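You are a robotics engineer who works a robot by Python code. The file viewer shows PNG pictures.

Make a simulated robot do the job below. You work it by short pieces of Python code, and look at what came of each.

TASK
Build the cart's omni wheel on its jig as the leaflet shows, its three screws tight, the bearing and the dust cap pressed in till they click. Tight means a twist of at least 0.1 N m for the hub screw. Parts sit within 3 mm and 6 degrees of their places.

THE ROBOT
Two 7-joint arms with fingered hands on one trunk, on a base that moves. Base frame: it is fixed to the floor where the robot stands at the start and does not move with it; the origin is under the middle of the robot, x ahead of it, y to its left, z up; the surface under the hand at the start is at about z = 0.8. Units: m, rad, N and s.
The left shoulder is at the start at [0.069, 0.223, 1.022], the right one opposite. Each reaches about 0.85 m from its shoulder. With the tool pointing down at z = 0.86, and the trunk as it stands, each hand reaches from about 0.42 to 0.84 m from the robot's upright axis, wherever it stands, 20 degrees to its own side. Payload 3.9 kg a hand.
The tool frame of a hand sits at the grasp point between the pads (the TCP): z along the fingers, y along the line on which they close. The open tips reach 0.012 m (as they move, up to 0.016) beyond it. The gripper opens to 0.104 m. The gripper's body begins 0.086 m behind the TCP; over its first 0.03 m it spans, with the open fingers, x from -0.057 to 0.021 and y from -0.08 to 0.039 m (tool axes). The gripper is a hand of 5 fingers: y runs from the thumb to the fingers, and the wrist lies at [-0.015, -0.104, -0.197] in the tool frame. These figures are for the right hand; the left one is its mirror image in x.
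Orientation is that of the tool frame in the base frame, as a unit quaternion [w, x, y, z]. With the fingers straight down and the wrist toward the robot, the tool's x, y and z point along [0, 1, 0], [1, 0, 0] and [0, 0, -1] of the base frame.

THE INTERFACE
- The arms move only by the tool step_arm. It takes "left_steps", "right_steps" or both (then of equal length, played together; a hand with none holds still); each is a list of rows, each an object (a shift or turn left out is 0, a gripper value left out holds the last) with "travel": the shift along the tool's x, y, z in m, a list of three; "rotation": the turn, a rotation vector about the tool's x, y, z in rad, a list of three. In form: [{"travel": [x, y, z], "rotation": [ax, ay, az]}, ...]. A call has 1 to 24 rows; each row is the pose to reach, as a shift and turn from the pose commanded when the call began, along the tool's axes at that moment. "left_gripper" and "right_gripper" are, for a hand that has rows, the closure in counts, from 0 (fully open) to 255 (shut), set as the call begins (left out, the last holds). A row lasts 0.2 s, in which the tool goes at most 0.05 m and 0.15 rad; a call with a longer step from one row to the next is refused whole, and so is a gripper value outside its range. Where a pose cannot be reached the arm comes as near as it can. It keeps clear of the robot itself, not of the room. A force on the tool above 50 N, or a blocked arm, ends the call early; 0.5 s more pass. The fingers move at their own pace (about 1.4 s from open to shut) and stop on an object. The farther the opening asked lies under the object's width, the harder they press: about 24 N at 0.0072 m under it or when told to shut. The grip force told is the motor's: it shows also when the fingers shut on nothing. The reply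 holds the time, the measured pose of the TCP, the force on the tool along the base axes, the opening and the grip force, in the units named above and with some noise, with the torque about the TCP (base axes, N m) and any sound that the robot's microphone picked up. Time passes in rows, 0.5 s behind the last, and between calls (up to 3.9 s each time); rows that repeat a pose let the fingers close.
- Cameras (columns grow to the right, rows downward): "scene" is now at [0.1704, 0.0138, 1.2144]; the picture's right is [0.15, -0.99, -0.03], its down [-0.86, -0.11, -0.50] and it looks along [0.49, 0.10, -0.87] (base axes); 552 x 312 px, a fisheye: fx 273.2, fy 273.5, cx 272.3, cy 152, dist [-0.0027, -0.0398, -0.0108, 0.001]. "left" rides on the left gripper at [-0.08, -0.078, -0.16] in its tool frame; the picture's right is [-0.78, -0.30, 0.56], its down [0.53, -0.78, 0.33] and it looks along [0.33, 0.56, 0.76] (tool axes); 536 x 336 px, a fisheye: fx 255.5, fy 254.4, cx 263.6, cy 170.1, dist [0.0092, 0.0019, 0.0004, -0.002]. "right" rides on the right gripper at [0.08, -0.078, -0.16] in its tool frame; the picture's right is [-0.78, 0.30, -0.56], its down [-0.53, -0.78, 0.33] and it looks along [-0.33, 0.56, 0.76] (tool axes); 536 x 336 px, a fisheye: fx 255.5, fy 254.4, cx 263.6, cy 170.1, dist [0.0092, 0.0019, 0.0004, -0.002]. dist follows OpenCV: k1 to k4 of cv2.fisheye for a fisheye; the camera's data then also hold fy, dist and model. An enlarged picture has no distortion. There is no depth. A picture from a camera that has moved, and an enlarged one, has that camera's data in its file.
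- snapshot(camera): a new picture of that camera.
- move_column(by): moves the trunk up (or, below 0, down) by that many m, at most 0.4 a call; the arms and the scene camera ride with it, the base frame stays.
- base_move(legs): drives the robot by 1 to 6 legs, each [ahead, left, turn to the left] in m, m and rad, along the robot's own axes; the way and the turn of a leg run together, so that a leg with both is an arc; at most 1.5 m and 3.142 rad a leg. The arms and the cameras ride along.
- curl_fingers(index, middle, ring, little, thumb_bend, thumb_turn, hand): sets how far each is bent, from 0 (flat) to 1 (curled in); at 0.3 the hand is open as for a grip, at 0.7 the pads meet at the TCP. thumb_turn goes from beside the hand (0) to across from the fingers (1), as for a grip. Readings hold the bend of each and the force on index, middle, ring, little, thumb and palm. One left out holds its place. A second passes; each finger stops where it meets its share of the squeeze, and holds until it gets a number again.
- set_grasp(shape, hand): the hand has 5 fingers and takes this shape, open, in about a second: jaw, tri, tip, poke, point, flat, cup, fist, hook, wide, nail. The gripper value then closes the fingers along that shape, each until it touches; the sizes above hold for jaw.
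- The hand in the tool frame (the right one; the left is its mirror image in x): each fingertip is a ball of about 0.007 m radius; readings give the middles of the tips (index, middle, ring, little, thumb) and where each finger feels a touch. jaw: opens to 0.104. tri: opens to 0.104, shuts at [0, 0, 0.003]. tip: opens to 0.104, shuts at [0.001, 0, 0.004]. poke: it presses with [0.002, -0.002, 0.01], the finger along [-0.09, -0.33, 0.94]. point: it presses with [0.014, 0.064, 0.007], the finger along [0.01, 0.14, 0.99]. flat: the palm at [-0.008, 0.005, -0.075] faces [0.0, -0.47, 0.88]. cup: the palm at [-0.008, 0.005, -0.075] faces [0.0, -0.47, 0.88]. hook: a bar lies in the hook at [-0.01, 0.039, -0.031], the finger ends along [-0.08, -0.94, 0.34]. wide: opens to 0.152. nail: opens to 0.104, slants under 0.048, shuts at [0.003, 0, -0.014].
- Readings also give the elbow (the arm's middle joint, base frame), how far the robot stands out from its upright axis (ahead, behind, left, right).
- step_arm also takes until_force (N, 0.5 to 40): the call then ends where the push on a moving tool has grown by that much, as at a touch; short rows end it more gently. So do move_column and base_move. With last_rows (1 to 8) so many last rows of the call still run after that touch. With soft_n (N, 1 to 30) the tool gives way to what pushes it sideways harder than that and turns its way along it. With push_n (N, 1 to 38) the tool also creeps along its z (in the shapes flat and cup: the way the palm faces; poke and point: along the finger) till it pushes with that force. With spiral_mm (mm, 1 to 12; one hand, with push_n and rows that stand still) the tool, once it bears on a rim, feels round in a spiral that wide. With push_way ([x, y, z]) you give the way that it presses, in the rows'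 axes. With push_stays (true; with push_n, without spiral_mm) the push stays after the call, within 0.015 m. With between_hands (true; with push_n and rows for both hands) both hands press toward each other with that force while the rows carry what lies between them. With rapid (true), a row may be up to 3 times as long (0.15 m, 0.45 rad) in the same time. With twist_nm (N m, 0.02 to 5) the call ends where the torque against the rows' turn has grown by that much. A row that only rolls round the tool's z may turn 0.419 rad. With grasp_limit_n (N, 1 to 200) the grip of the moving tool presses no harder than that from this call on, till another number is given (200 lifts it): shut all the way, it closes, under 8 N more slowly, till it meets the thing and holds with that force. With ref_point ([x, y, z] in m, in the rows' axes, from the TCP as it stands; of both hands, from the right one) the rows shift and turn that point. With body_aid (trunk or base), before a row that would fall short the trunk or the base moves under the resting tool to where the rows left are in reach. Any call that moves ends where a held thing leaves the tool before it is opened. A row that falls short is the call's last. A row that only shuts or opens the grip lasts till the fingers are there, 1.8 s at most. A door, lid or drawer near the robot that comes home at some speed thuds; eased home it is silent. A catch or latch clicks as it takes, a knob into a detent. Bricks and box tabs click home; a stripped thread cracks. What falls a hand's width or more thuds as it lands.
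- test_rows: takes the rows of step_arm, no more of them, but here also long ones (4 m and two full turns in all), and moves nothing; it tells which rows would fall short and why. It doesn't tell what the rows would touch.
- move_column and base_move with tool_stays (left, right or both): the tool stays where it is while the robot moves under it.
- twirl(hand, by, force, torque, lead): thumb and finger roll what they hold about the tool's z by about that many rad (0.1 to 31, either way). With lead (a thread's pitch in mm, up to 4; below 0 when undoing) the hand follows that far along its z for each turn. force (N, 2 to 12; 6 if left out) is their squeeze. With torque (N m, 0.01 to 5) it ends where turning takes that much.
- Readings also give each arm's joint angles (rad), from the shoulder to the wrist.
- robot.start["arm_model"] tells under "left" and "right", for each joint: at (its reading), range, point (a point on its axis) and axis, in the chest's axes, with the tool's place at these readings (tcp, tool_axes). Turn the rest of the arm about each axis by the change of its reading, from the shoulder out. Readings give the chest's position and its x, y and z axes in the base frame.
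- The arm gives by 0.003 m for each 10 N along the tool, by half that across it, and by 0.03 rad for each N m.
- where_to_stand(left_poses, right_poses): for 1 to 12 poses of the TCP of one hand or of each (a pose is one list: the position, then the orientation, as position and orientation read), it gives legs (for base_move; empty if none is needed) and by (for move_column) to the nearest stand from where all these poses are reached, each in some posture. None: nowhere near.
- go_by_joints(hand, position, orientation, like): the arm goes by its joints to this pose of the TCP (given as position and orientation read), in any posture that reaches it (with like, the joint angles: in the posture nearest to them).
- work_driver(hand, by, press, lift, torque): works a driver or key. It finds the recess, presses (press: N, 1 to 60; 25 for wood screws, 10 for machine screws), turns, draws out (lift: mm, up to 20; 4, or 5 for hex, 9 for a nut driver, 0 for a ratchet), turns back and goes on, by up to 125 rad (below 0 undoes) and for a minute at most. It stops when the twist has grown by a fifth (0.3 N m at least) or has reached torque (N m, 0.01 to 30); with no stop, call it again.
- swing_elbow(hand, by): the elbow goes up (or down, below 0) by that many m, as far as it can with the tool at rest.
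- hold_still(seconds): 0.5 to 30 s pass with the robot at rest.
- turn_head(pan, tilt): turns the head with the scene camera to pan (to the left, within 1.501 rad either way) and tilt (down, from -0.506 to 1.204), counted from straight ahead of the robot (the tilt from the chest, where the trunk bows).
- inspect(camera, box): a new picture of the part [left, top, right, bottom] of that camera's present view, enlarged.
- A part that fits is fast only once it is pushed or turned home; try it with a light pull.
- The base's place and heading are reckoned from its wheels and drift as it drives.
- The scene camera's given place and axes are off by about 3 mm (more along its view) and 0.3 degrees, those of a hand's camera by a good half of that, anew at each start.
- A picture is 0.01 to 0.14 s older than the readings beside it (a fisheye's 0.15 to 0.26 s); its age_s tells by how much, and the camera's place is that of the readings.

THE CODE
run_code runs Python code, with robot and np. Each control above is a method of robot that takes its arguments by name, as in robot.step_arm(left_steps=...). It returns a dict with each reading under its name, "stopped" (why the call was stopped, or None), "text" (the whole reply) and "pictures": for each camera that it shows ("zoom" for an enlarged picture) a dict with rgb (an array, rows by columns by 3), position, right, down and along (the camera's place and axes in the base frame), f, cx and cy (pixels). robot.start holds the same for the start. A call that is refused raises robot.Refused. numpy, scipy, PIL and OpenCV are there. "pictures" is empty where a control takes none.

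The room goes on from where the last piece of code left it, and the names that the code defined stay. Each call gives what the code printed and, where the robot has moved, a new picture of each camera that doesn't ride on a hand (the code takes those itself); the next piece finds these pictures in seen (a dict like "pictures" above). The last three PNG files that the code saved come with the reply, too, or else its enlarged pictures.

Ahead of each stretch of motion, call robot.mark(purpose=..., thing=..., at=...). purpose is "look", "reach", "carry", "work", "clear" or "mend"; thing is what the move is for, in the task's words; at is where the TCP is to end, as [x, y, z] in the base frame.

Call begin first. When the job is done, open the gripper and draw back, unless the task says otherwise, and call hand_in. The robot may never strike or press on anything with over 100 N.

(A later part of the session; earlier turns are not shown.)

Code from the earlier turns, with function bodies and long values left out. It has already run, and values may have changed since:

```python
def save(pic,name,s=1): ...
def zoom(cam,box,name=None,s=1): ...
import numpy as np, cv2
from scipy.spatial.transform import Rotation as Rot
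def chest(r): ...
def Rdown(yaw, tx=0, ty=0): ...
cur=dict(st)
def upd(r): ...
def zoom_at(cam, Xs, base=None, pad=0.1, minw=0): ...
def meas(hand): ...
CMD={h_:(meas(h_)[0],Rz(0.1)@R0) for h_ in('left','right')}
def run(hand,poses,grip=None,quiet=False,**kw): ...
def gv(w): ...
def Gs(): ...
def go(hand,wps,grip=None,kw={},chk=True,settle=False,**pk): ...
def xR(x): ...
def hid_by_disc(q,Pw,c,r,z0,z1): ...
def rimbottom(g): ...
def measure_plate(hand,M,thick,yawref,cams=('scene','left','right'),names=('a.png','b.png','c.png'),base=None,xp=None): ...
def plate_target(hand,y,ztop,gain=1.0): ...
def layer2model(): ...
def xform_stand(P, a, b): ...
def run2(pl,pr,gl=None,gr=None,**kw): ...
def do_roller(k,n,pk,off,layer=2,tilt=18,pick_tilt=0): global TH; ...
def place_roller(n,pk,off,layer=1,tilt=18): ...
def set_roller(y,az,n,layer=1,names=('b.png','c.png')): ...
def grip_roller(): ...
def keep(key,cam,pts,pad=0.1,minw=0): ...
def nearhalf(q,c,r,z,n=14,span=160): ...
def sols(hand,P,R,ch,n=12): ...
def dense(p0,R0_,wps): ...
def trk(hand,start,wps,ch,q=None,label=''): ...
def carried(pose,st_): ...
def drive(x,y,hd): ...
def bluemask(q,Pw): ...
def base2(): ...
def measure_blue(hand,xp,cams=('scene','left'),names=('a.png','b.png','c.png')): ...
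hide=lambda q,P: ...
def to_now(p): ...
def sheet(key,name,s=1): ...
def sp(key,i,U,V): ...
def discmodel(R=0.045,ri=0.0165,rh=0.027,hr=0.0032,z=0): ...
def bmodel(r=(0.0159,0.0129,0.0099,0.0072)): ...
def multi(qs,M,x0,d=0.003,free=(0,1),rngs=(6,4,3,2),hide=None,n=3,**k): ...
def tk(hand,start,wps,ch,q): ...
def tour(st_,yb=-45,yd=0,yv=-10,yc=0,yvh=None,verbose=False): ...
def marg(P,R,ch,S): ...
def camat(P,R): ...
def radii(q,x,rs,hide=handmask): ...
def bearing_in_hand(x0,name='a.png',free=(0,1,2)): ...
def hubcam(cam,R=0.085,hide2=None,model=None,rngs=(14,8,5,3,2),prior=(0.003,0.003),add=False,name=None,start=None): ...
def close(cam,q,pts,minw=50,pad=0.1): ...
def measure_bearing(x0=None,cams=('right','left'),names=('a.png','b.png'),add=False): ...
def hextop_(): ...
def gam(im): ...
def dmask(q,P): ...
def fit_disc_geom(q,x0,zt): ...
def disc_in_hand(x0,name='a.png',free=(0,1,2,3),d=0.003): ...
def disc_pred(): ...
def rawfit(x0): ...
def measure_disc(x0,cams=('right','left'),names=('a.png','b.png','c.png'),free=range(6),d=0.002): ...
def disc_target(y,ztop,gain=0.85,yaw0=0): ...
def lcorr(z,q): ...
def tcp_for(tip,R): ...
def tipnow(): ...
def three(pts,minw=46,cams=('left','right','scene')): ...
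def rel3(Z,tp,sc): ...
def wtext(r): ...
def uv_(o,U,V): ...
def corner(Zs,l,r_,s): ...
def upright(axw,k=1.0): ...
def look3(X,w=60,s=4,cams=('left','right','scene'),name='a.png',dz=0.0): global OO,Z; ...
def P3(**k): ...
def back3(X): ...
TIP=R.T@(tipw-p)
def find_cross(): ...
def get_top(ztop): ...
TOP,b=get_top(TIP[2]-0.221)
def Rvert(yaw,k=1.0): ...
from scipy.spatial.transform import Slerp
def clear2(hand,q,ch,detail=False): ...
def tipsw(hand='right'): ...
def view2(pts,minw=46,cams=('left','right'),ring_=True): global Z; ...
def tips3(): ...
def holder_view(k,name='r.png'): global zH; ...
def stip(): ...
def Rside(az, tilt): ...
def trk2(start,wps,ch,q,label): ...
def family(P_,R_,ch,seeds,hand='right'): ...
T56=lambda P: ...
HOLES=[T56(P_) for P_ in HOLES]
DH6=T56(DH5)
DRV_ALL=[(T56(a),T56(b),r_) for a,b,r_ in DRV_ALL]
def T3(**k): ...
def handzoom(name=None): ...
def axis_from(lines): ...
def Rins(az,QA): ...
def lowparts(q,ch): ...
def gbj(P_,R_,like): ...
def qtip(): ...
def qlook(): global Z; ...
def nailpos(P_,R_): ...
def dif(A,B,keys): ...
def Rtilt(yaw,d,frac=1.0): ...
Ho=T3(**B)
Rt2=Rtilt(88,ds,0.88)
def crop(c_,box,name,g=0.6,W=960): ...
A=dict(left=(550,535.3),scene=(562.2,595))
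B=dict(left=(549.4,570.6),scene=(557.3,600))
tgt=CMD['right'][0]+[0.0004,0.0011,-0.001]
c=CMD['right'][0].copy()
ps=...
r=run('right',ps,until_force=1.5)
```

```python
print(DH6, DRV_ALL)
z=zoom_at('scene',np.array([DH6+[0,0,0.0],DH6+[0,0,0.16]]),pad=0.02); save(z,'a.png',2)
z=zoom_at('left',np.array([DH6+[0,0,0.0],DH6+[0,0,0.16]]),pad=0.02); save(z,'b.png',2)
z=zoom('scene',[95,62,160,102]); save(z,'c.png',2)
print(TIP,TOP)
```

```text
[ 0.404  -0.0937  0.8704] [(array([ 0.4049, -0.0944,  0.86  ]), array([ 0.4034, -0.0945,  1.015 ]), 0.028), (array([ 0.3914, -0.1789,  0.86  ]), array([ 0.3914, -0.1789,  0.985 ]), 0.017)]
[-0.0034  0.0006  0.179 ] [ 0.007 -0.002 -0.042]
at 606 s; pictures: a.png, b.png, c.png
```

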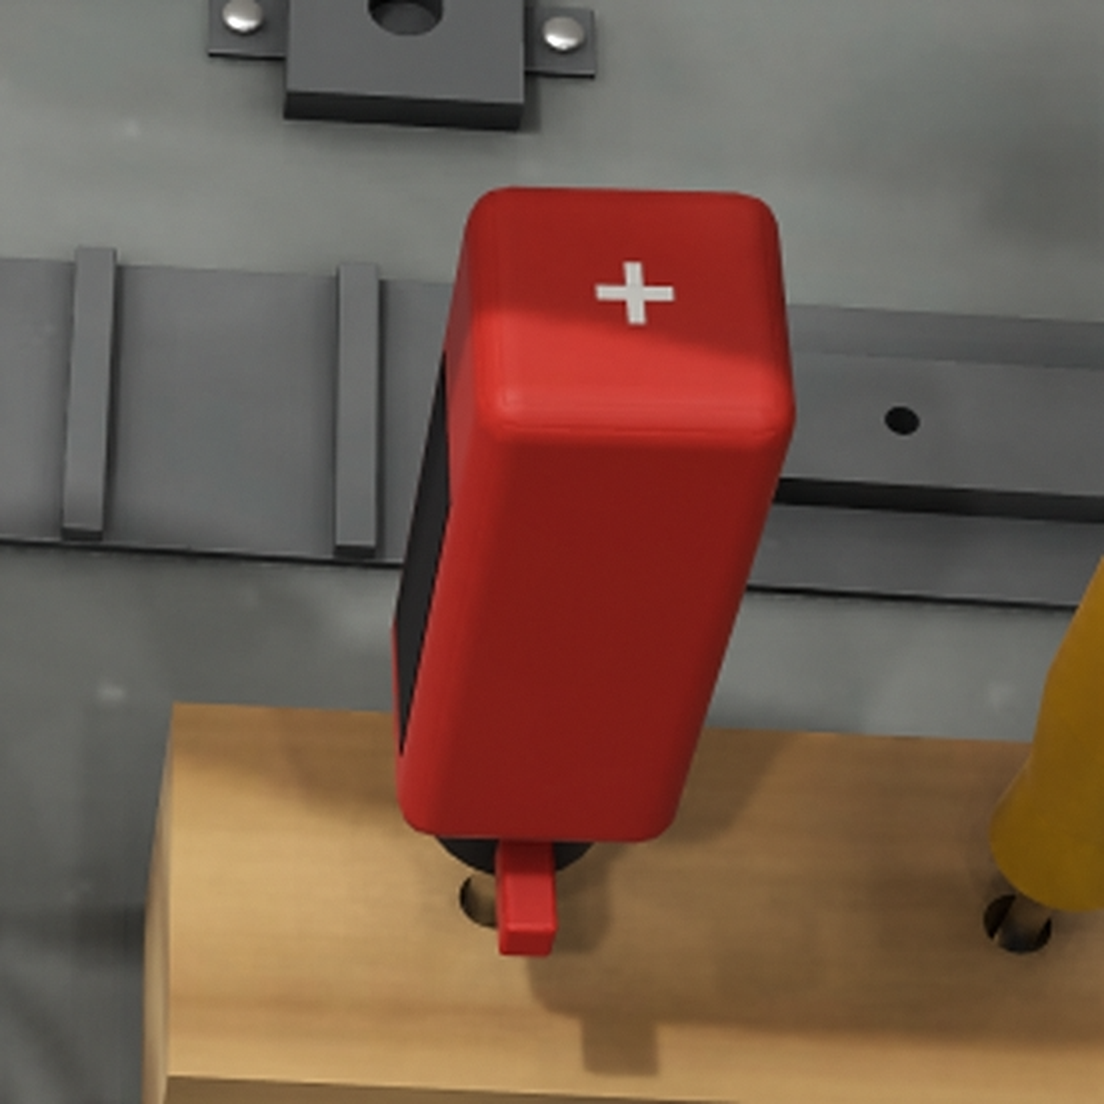

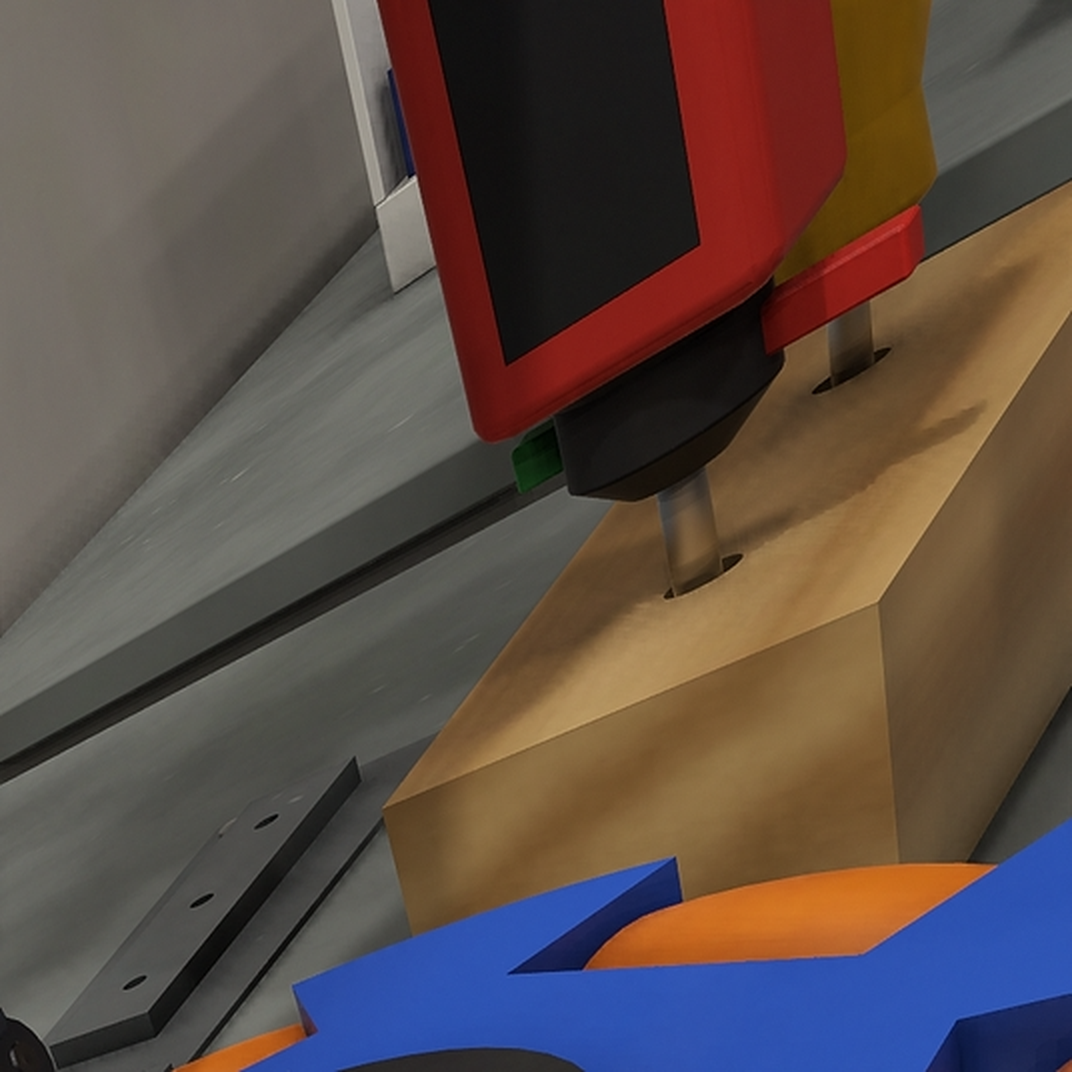

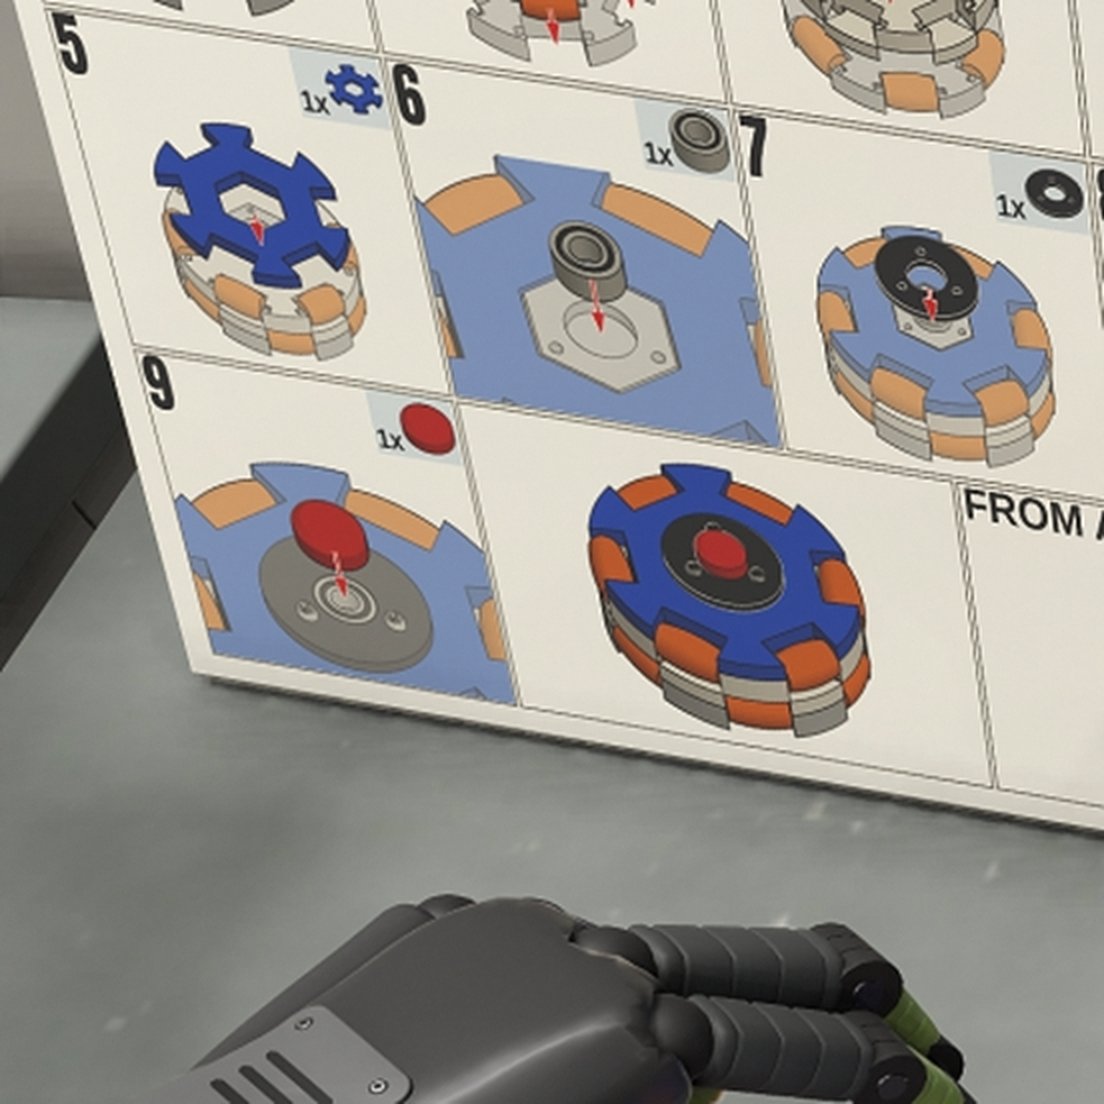

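```python
Rd=Rdown(81.7)
c=CMD['right'][0].copy()
axis_xy=np.array([0.4036,-0.0945,0])
gp=axis_xy+[0,0,0.984]-Rd@np.array([-0.002,0,0])
hovd=gp+[0,0,0.062]
wps=[(c+[0,0.002,0.035],Rt2,0.015),(np.array([0.43,0.04,1.03]),Rdown(85)),(hovd+[0,0.0,0.012],Rd,0.02),(hovd,Rd)]
ch=chest(cur); q=np.array(cur['right_joint angles'])
q=trk2(CMD['right'],wps,ch,q,'to driver')
DRV=DRV_ALL[1:]
q=trk2((hovd,Rd),[(gp,Rd)],ch,q,'down')
q=trk2((gp,Rd),[(gp+[0,0,0.1],Rd)],ch,q,'lift')
for yaw in (82,95,105,115):
    Rh=Rdown(yaw); qq=q.copy(); st=(gp+[0,0,0.1],Rd)
    for k in (2,1,0):
        P_=HOLES[k]+[0,0,0.010+0.179+0.01]
        qq=trk2(st,[(P_,Rh),(P_-[0,0,0.02],Rh),(P_,Rh)],ch,qq,'y%d h%d'%(yaw,k)); st=(P_,Rh)
DRV=DRV_ALL
```

```text
to driver  err 0.0000 marg 0.14 clear -17 fing [ 1.56  1.17 -1.63  2.1  -1.31  0.93  2.62] [ 0.22 -0.45  1.26]
   down       err 0.0000 marg 0.40 clear 27 fing [ 1.44  1.15 -1.7   2.06 -1.4   0.8   2.57] [ 0.23 -0.44  1.24]
   lift       err 0.0000 marg 0.35 clear 36 fing [ 1.63  1.17 -1.58  2.1  -1.24  1.01  2.65] [ 0.22 -0.45  1.27]
   y82 h2     err 0.0000 marg 0.05 clear 106 fing [ 2.04  0.4  -2.09  1.83 -1.08  0.53  2.94] [ 0.34 -0.25  1.39]
   y82 h1     err 0.0000 marg 0.10 clear 283 fore [ 1.96  0.3  -2.03  1.64 -1.03  0.59  2.87] [ 0.36 -0.22  1.38]
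   y82 h0     err 0.0000 marg 0.05 clear 295 palm [ 2.14  0.21 -2.2   1.8  -0.92  0.4   2.94] [ 0.34 -0.2   1.43]
   y95 h2     err 0.0000 marg 0.22 clear 106 fing [ 1.63  0.47 -1.58  1.73 -1.29  0.97  2.75] [ 0.36 -0.27  1.28]
   y95 h1     err 0.0000 marg 0.29 clear 220 fore [ 1.61  0.34 -1.57  1.53 -1.26  0.99  2.68] [ 0.38 -0.23  1.28]
   y95 h0     err 0.0000 marg 0.15 clear 227 fore [ 1.64  0.36 -1.6   1.7  -1.33  0.93  2.85] [ 0.37 -0.23  1.29]
   y105 h2    err 0.0000 marg 0.34 clear 106 fing [ 1.6   0.44 -1.55  1.65 -1.18  1.06  2.51] [ 0.37 -0.26  1.27]
   y105 h1    err 0.0000 marg 0.54 clear 215 fore [ 1.59  0.3  -1.54  1.44 -1.16  1.09  2.44] [ 0.38 -0.22  1.27]
   y105 h0    err 0.0000 marg 0.41 clear 221 fore [ 1.62  0.33 -1.57  1.62 -1.21  1.01  2.59] [ 0.38 -0.23  1.28]
   y115 h2    err 0.0000 marg 0.37 clear 106 fing [ 1.58  0.4  -1.53  1.56 -1.09  1.16  2.29] [ 0.37 -0.25  1.27]
   y115 h1    err 0.0000 marg 0.66 clear 211 fore [ 1.58  0.26 -1.52  1.34 -1.07  1.2   2.22] [ 0.38 -0.2   1.27]
   y115 h0    err 0.0000 marg 0.64 clear 215 fore [ 1.59  0.29 -1.55  1.53 -1.11  1.11  2.37] [ 0.38 -0.21  1.27]
at 606 s; pictures: none, as the robot has not moved
```

```python
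robot.mark(purpose='clear',thing='third screw',at=[float(v) for v in c+[0,0,0.035]])
r=upd(robot.step_arm(right_steps=[{}],right_gripper=gv(0.017))); print(r['right_grip_width'],r['right_finger forces'],r['right_ft_force'],r.get('heard'))
view2(np.array([Ho+[0,0,0.002],Ho]),minw=30,cams=('left','scene'))
```

```text
0.0171 [0.0, 0.0, 0.1, 0.1, 0.0, 0.0] [0.2, -0.1, -0.7] None
left [[547.0, 547.0], [559.0, 575.0]]
scene [[561.0, 587.0], [563.0, 594.0]]
at 608 s; pictures: scene, l.png, s.png
```

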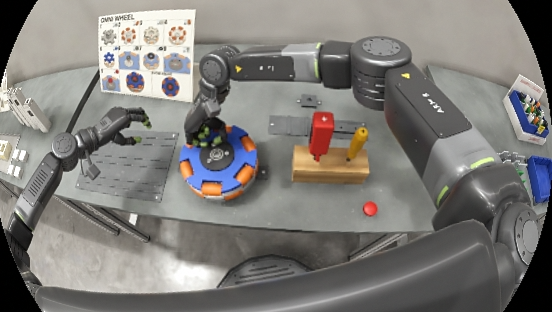

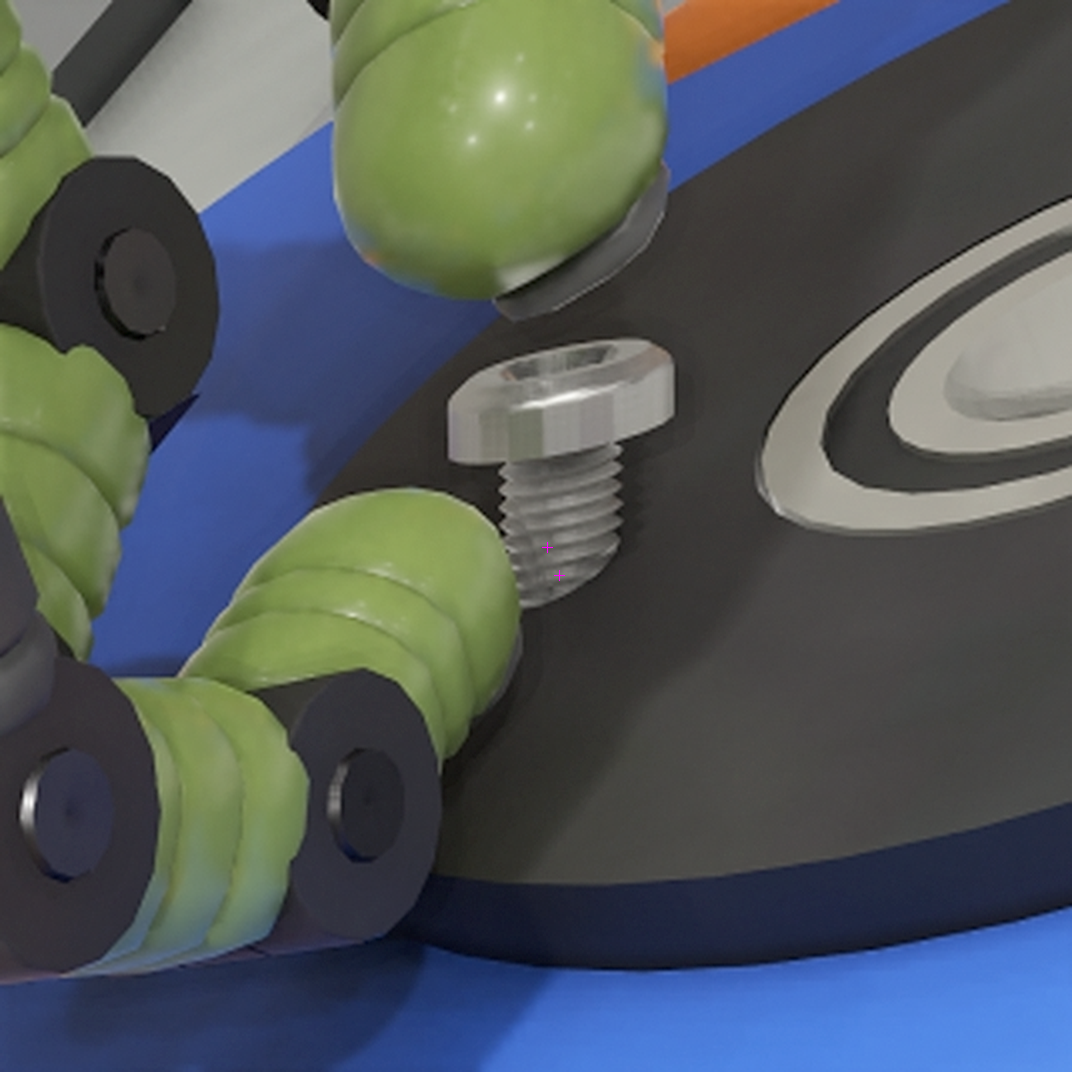

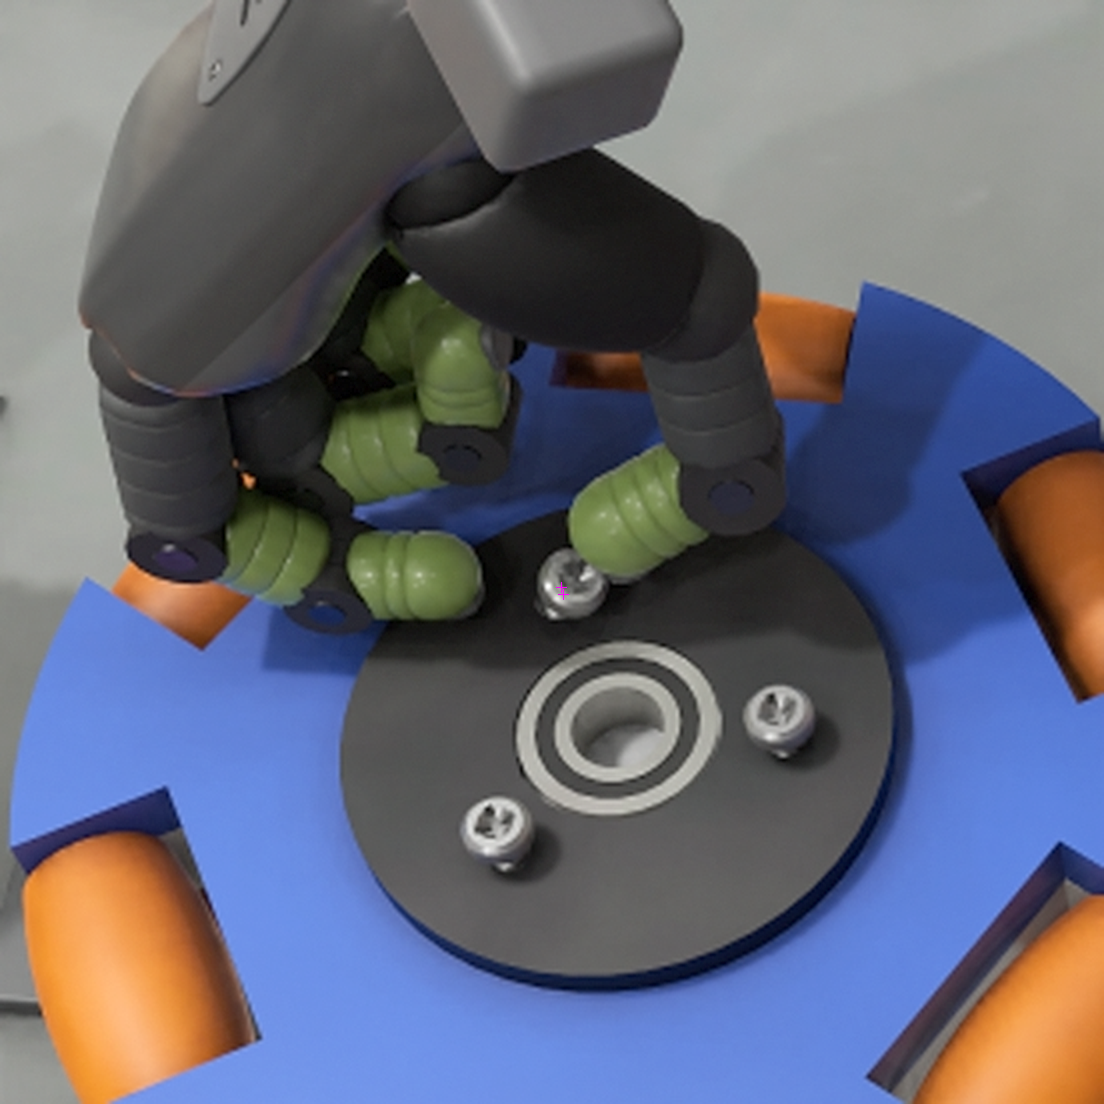

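```python
view2(np.array([Ho+[0,0,0.010],Ho]),minw=30,cams=('left','right','scene'))
```

```text
left [[535.0, 488.0], [596.0, 630.0]]
right [[542.0, 504.0], [481.0, 514.0]]
scene [[568.0, 578.0], [580.0, 611.0]]
at 608 s; pictures: l.png, r.png, s.png
```

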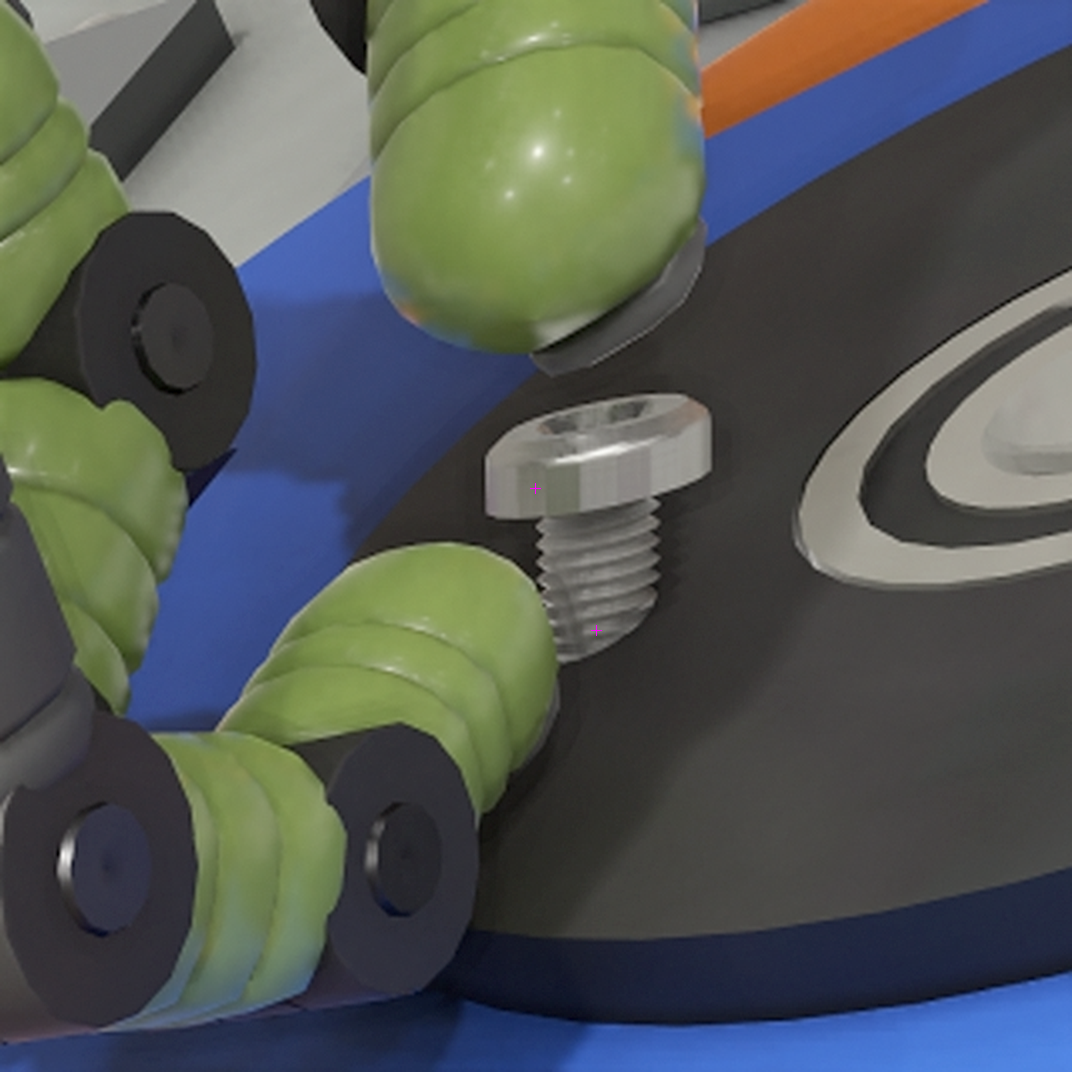

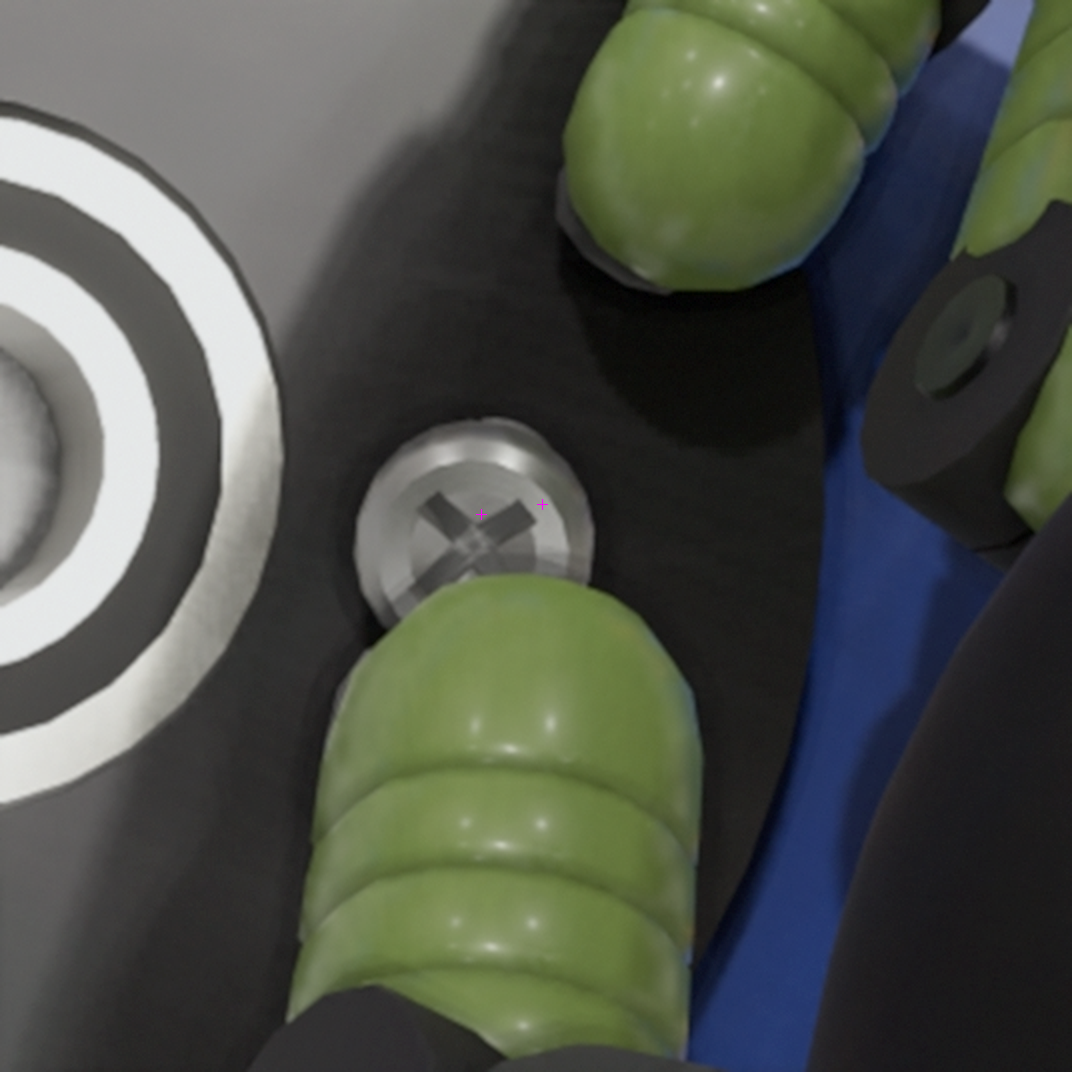

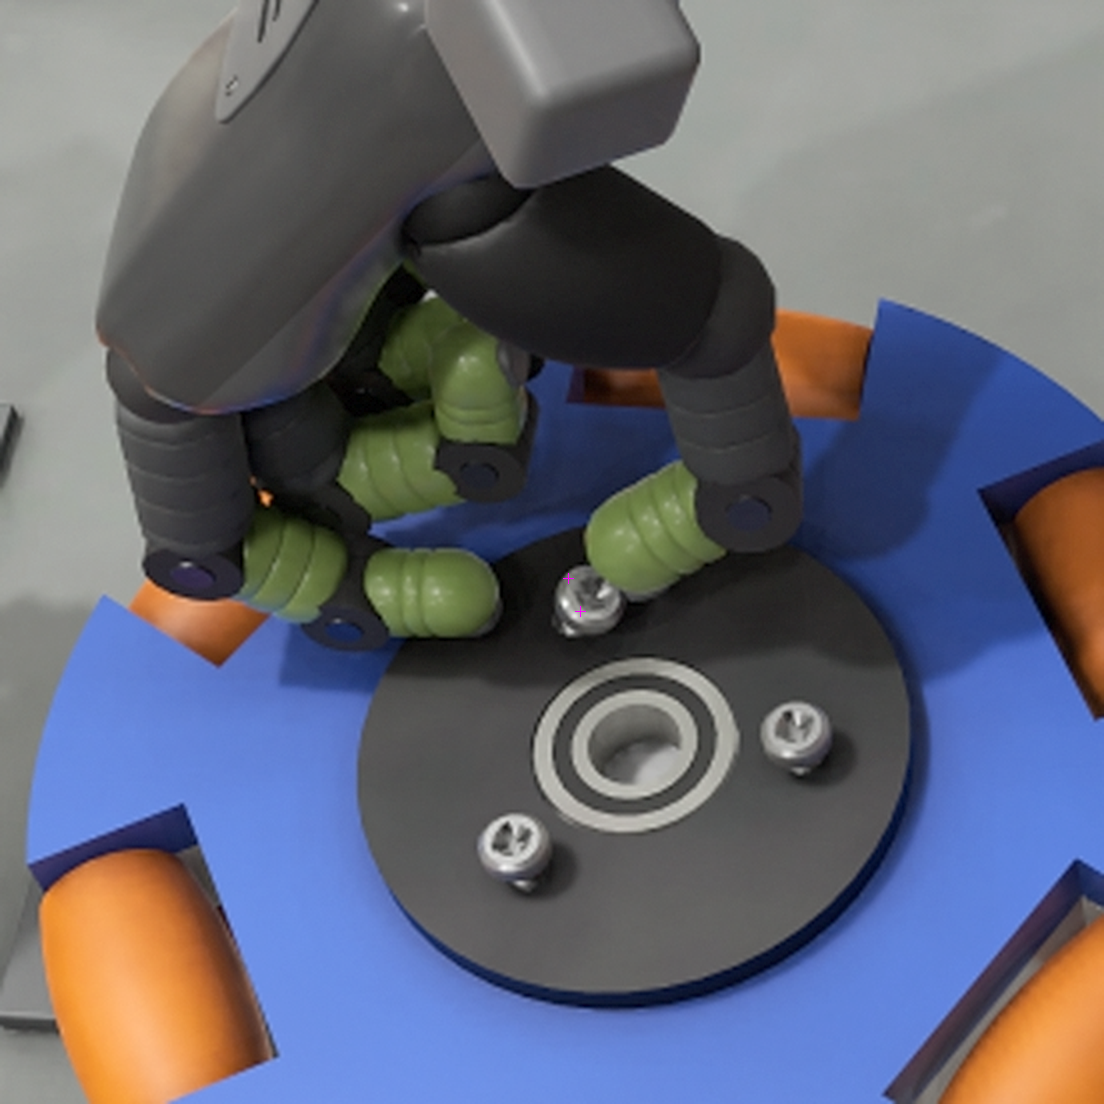

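```python
Hd=T3(left=(596,417),right=(472,556),scene=(593,592))
Th=T3(left=(538,190),right=(510,765),scene=(631,547))
Ix=T3(left=(430,672),right=(712,145),scene=(455,592))
print('head',np.round((Hd-Ho)*1000,1),'thumb',np.round((Th-Ho)*1000,1),'index',np.round((Ix-Ho)*1000,1))
print(np.round((tipsw()-Ho)*1000,1))
Nl=T3(left=(552,372),scene=(622,590)); Nr=T3(left=(700,250),scene=(645,600)); print('nail',np.round((Nl-Ho)*1000,1),np.round((Nr-Ho)*1000,1))
```

```text
[0.4563 0.1516 0.8973] [0.45 0.42 0.8 ]
[0.4584 0.1432 0.9075] [0.72 0.94 1.55]
[0.4589 0.1737 0.8972] [0.27 0.94 0.82]
head [-2.7 -3.8 10.8] thumb [ -0.7 -12.2  20.9] index [-0.1 18.3 10.6]
[[ -0.5  18.6   9.1]
 [ -0.6 -13.3  19.3]]
[0.4578 0.1471 0.8977] [2.35 2.35]
[0.4519 0.1427 0.9006] [0.94 0.94]
nail [-1.2 -8.3 11.2] [ -7.1 -12.7  14. ]
at 608 s; pictures: none, as the robot has not moved
```

```python
PH=np.array([0.0035,-0.0025,-0.0148])
p,R=meas('right'); off=CMD['right'][0]-p
R80=Rdown(80)
pc=Ho+[-0.0013,0.0003,0.0090]
tg=pc-R80@PH
c=CMD['right'][0].copy(); pc0=c+Rt2@PH
print(pc0-Ho, tg)
mid=(pc0*0.6+pc*0.4)+[0,-0.001,0.002]; Rm=Slerp([0,1],Rot.from_matrix([Rt2,R80]))(0.4).as_matrix()
wps=[(mid-Rm@PH,Rm),(tg,R80)]
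trk2(CMD['right'],wps,chest(cur),np.array(cur['right_joint angles']),'level')
robot.mark(purpose='mend',thing='third screw',at=[float(v) for v in tg])
r=go('right',wps,grip=gv(0.030),chk=False,settle=True,vmax=0.03,start_slow=0.008,end_slow=0.008)
print(r['stopped'],r['right_touch'],r['right_finger forces'],r['right_joint angles'])
view2(np.array([Ho+[0,0,0.010],Ho]),minw=36,cams=('left','right','scene'))
```

```text
[-0.0005  0.0009  0.0165] [0.4616 0.1576 0.8807]
   level      err 0.0000 marg 0.05 clear 14 fore [ 1.15  0.32 -1.57  1.47 -1.84  0.76  2.95] [ 0.35 -0.23  1.14]
right t 609.4 pos [0.4604 0.1572 0.8801] err [-1.2 -0.4 -0.6] [1. 6. 4.] F [0.7, -1.4, -0.5] w 0.0308 ff [0.1, 0.1, 0.0, 0.0, 0.0, 0.0] 
Traceback (most recent call last):
  File "code276", line 12, in <module>
    r=go('right',wps,grip=gv(0.030),chk=False,settle=True,vmax=0.03,start_slow=0.008,end_slow=0.008)
  File "code33", line 9, in go
    return run(hand,ps,grip,**kw)
  File "code18", line 44, in run
    if not quiet: brief(hand,r)
                  ~~~~~^^^^^^^^
  File "code28", line 13, in brief
    ex=[l for l in r['text'].split('\n') if l.split(':')[0] not in st and l.strip() and not any(s in l for s in('_touch','mean force','joints allow','stopped in row'))]
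                                            ^^^^^^^^^^^^^^^^^^^^^^^^^
ValueError: The truth value of an array with more than one element is ambiguous. Use a.any() or a.all()
at 609 s; pictures: scene
```

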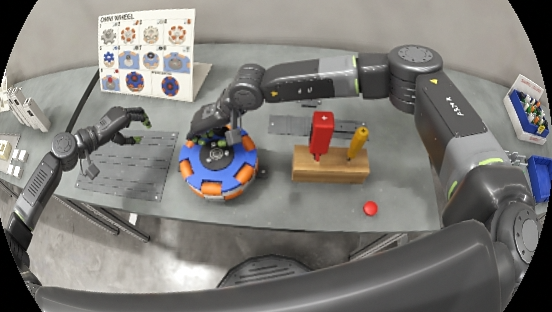

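```python
st=set(l.split(':')[0] for l in robot.start['text'].split('\n'))|set(k for k in robot.start)
print(cur['stopped'],cur['right_touch'],cur['right_finger forces'],cur['right_joint angles'],cur['right_elbow'])
print(clear2('right',np.array(cur['right_joint angles']),chest(cur),True))
view2(np.array([Ho+[0,0,0.010],Ho]),minw=36,cams=('left','right','scene'))
```

```text
None [[0.0019, 0.0021, -0.0085], None, None, None, [0.001, -0.0064, -0.0081]] [0.1, 0.1, 0.0, 0.0, 0.0, 0.0] [1.311, 0.314, -1.787, 1.484, -1.71, 0.618, 3.0] [0.3646, -0.2219, 1.1775]
(np.float64(0.030825286005477345), 'fore')
left [[525.0, 496.0], [586.0, 637.0]]
right [[568.0, 473.0], [449.0, 517.0]]
scene [[564.0, 568.0], [576.0, 601.0]]
at 609 s; pictures: l.png, r.png, s.png
```

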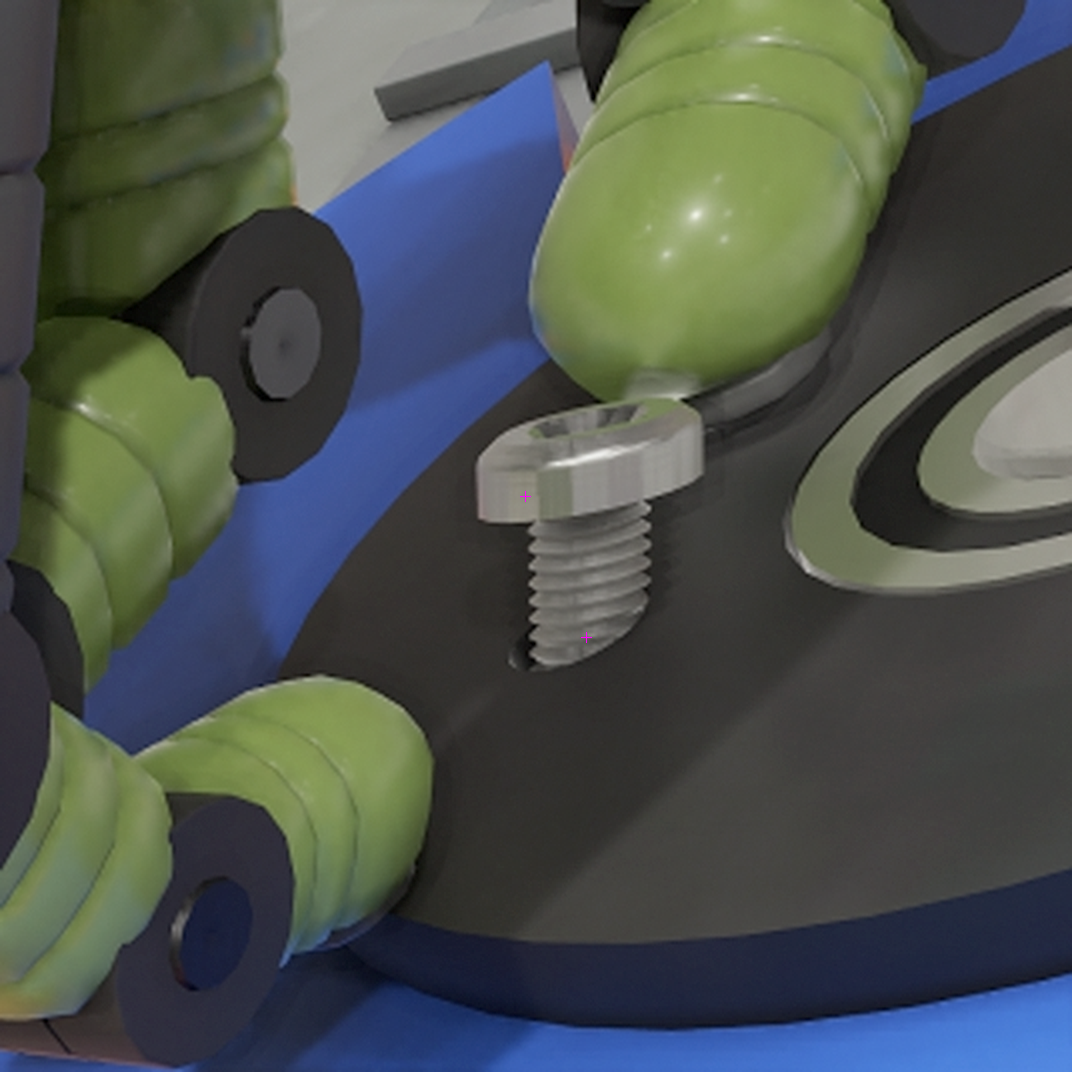

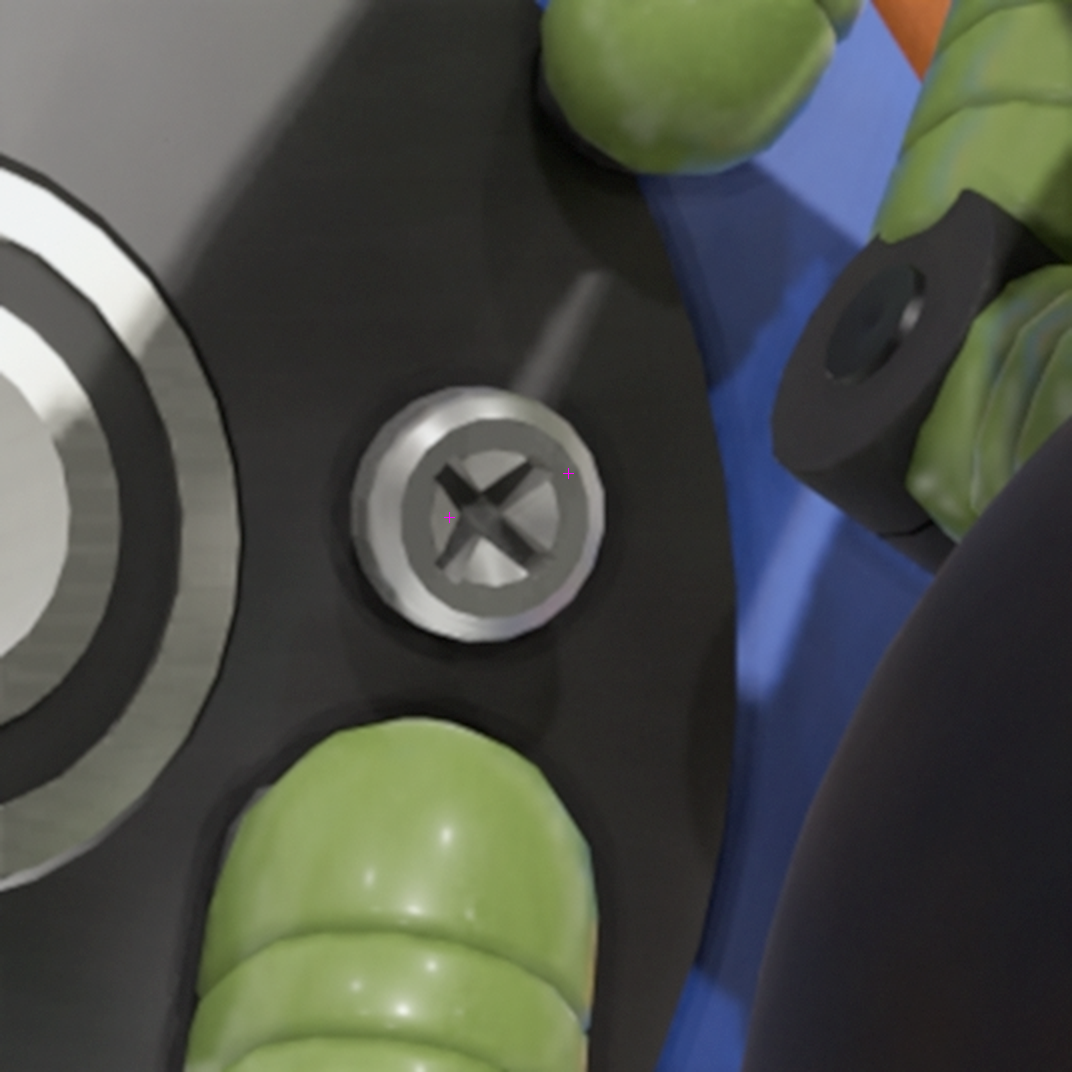

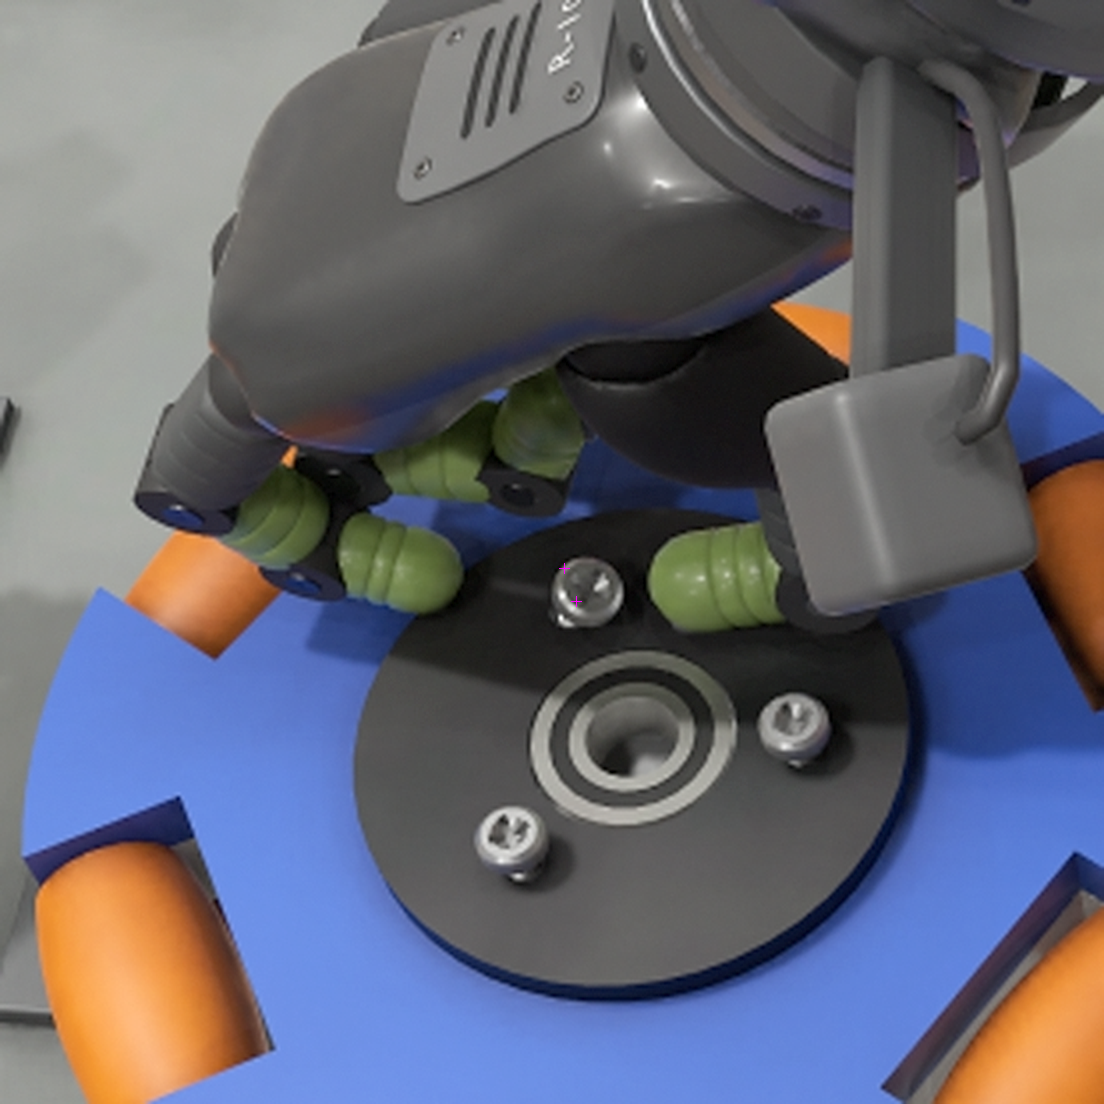

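```python
Th=T3(left=(690,262),right=(400,917),scene=(698,583)); Ix=T3(right=(680,40),scene=(420,572)); Hd=T3(left=(588,421),right=(493,518),scene=(589,586))
for nm,X in (('thumb',Th),('index',Ix),('head',Hd)): print(nm,np.round(R80.T@(X-Ho)*1000,1))
print(cur['right_fingertips'])
r=upd(robot.step_arm(right_steps=[{}],right_gripper=gv(0.0115),grasp_limit_n=3)); print(r['right_grip_width'],r['right_finger forces'],r['right_fingertips'],r.get('heard'))
view2(np.array([Ho+[0,0,0.010],Ho]),minw=36,cams=('left','right','scene'))
```

```text
[0.4552 0.1344 0.8959] [1.39 0.51 0.89]
[0.4614 0.1785 0.8961] [0.25 0.25]
[0.4554 0.1517 0.8974] [1.08 0.38 0.78]
thumb [  0.1 -21.4  -9.4]
index [ 1.7 23.2 -9.6]
head [  2.9  -4.3 -10.9]
[[0.0022, 0.0229, -0.014], [-0.0081, -0.0036, -0.0466], [-0.0256, -0.0072, -0.0554], [-0.0357, -0.0072, -0.0618], [0.0025, -0.024, -0.0155]]
0.0122 [0.0, 0.0, 0.0, 0.0, 0.2, 0.0] [[0.0034, 0.0115, -0.0137], [-0.0087, -0.0044, -0.0487], [-0.0246, -0.007, -0.0571], [-0.036, -0.0085, -0.063], [0.0027, -0.0138, -0.0159]] None
left [[525.0, 496.0], [586.0, 638.0]]
right [[567.0, 477.0], [448.0, 521.0]]
scene [[565.0, 568.0], [576.0, 601.0]]
at 611 s; pictures: scene, l.png, r.png, s.png
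```

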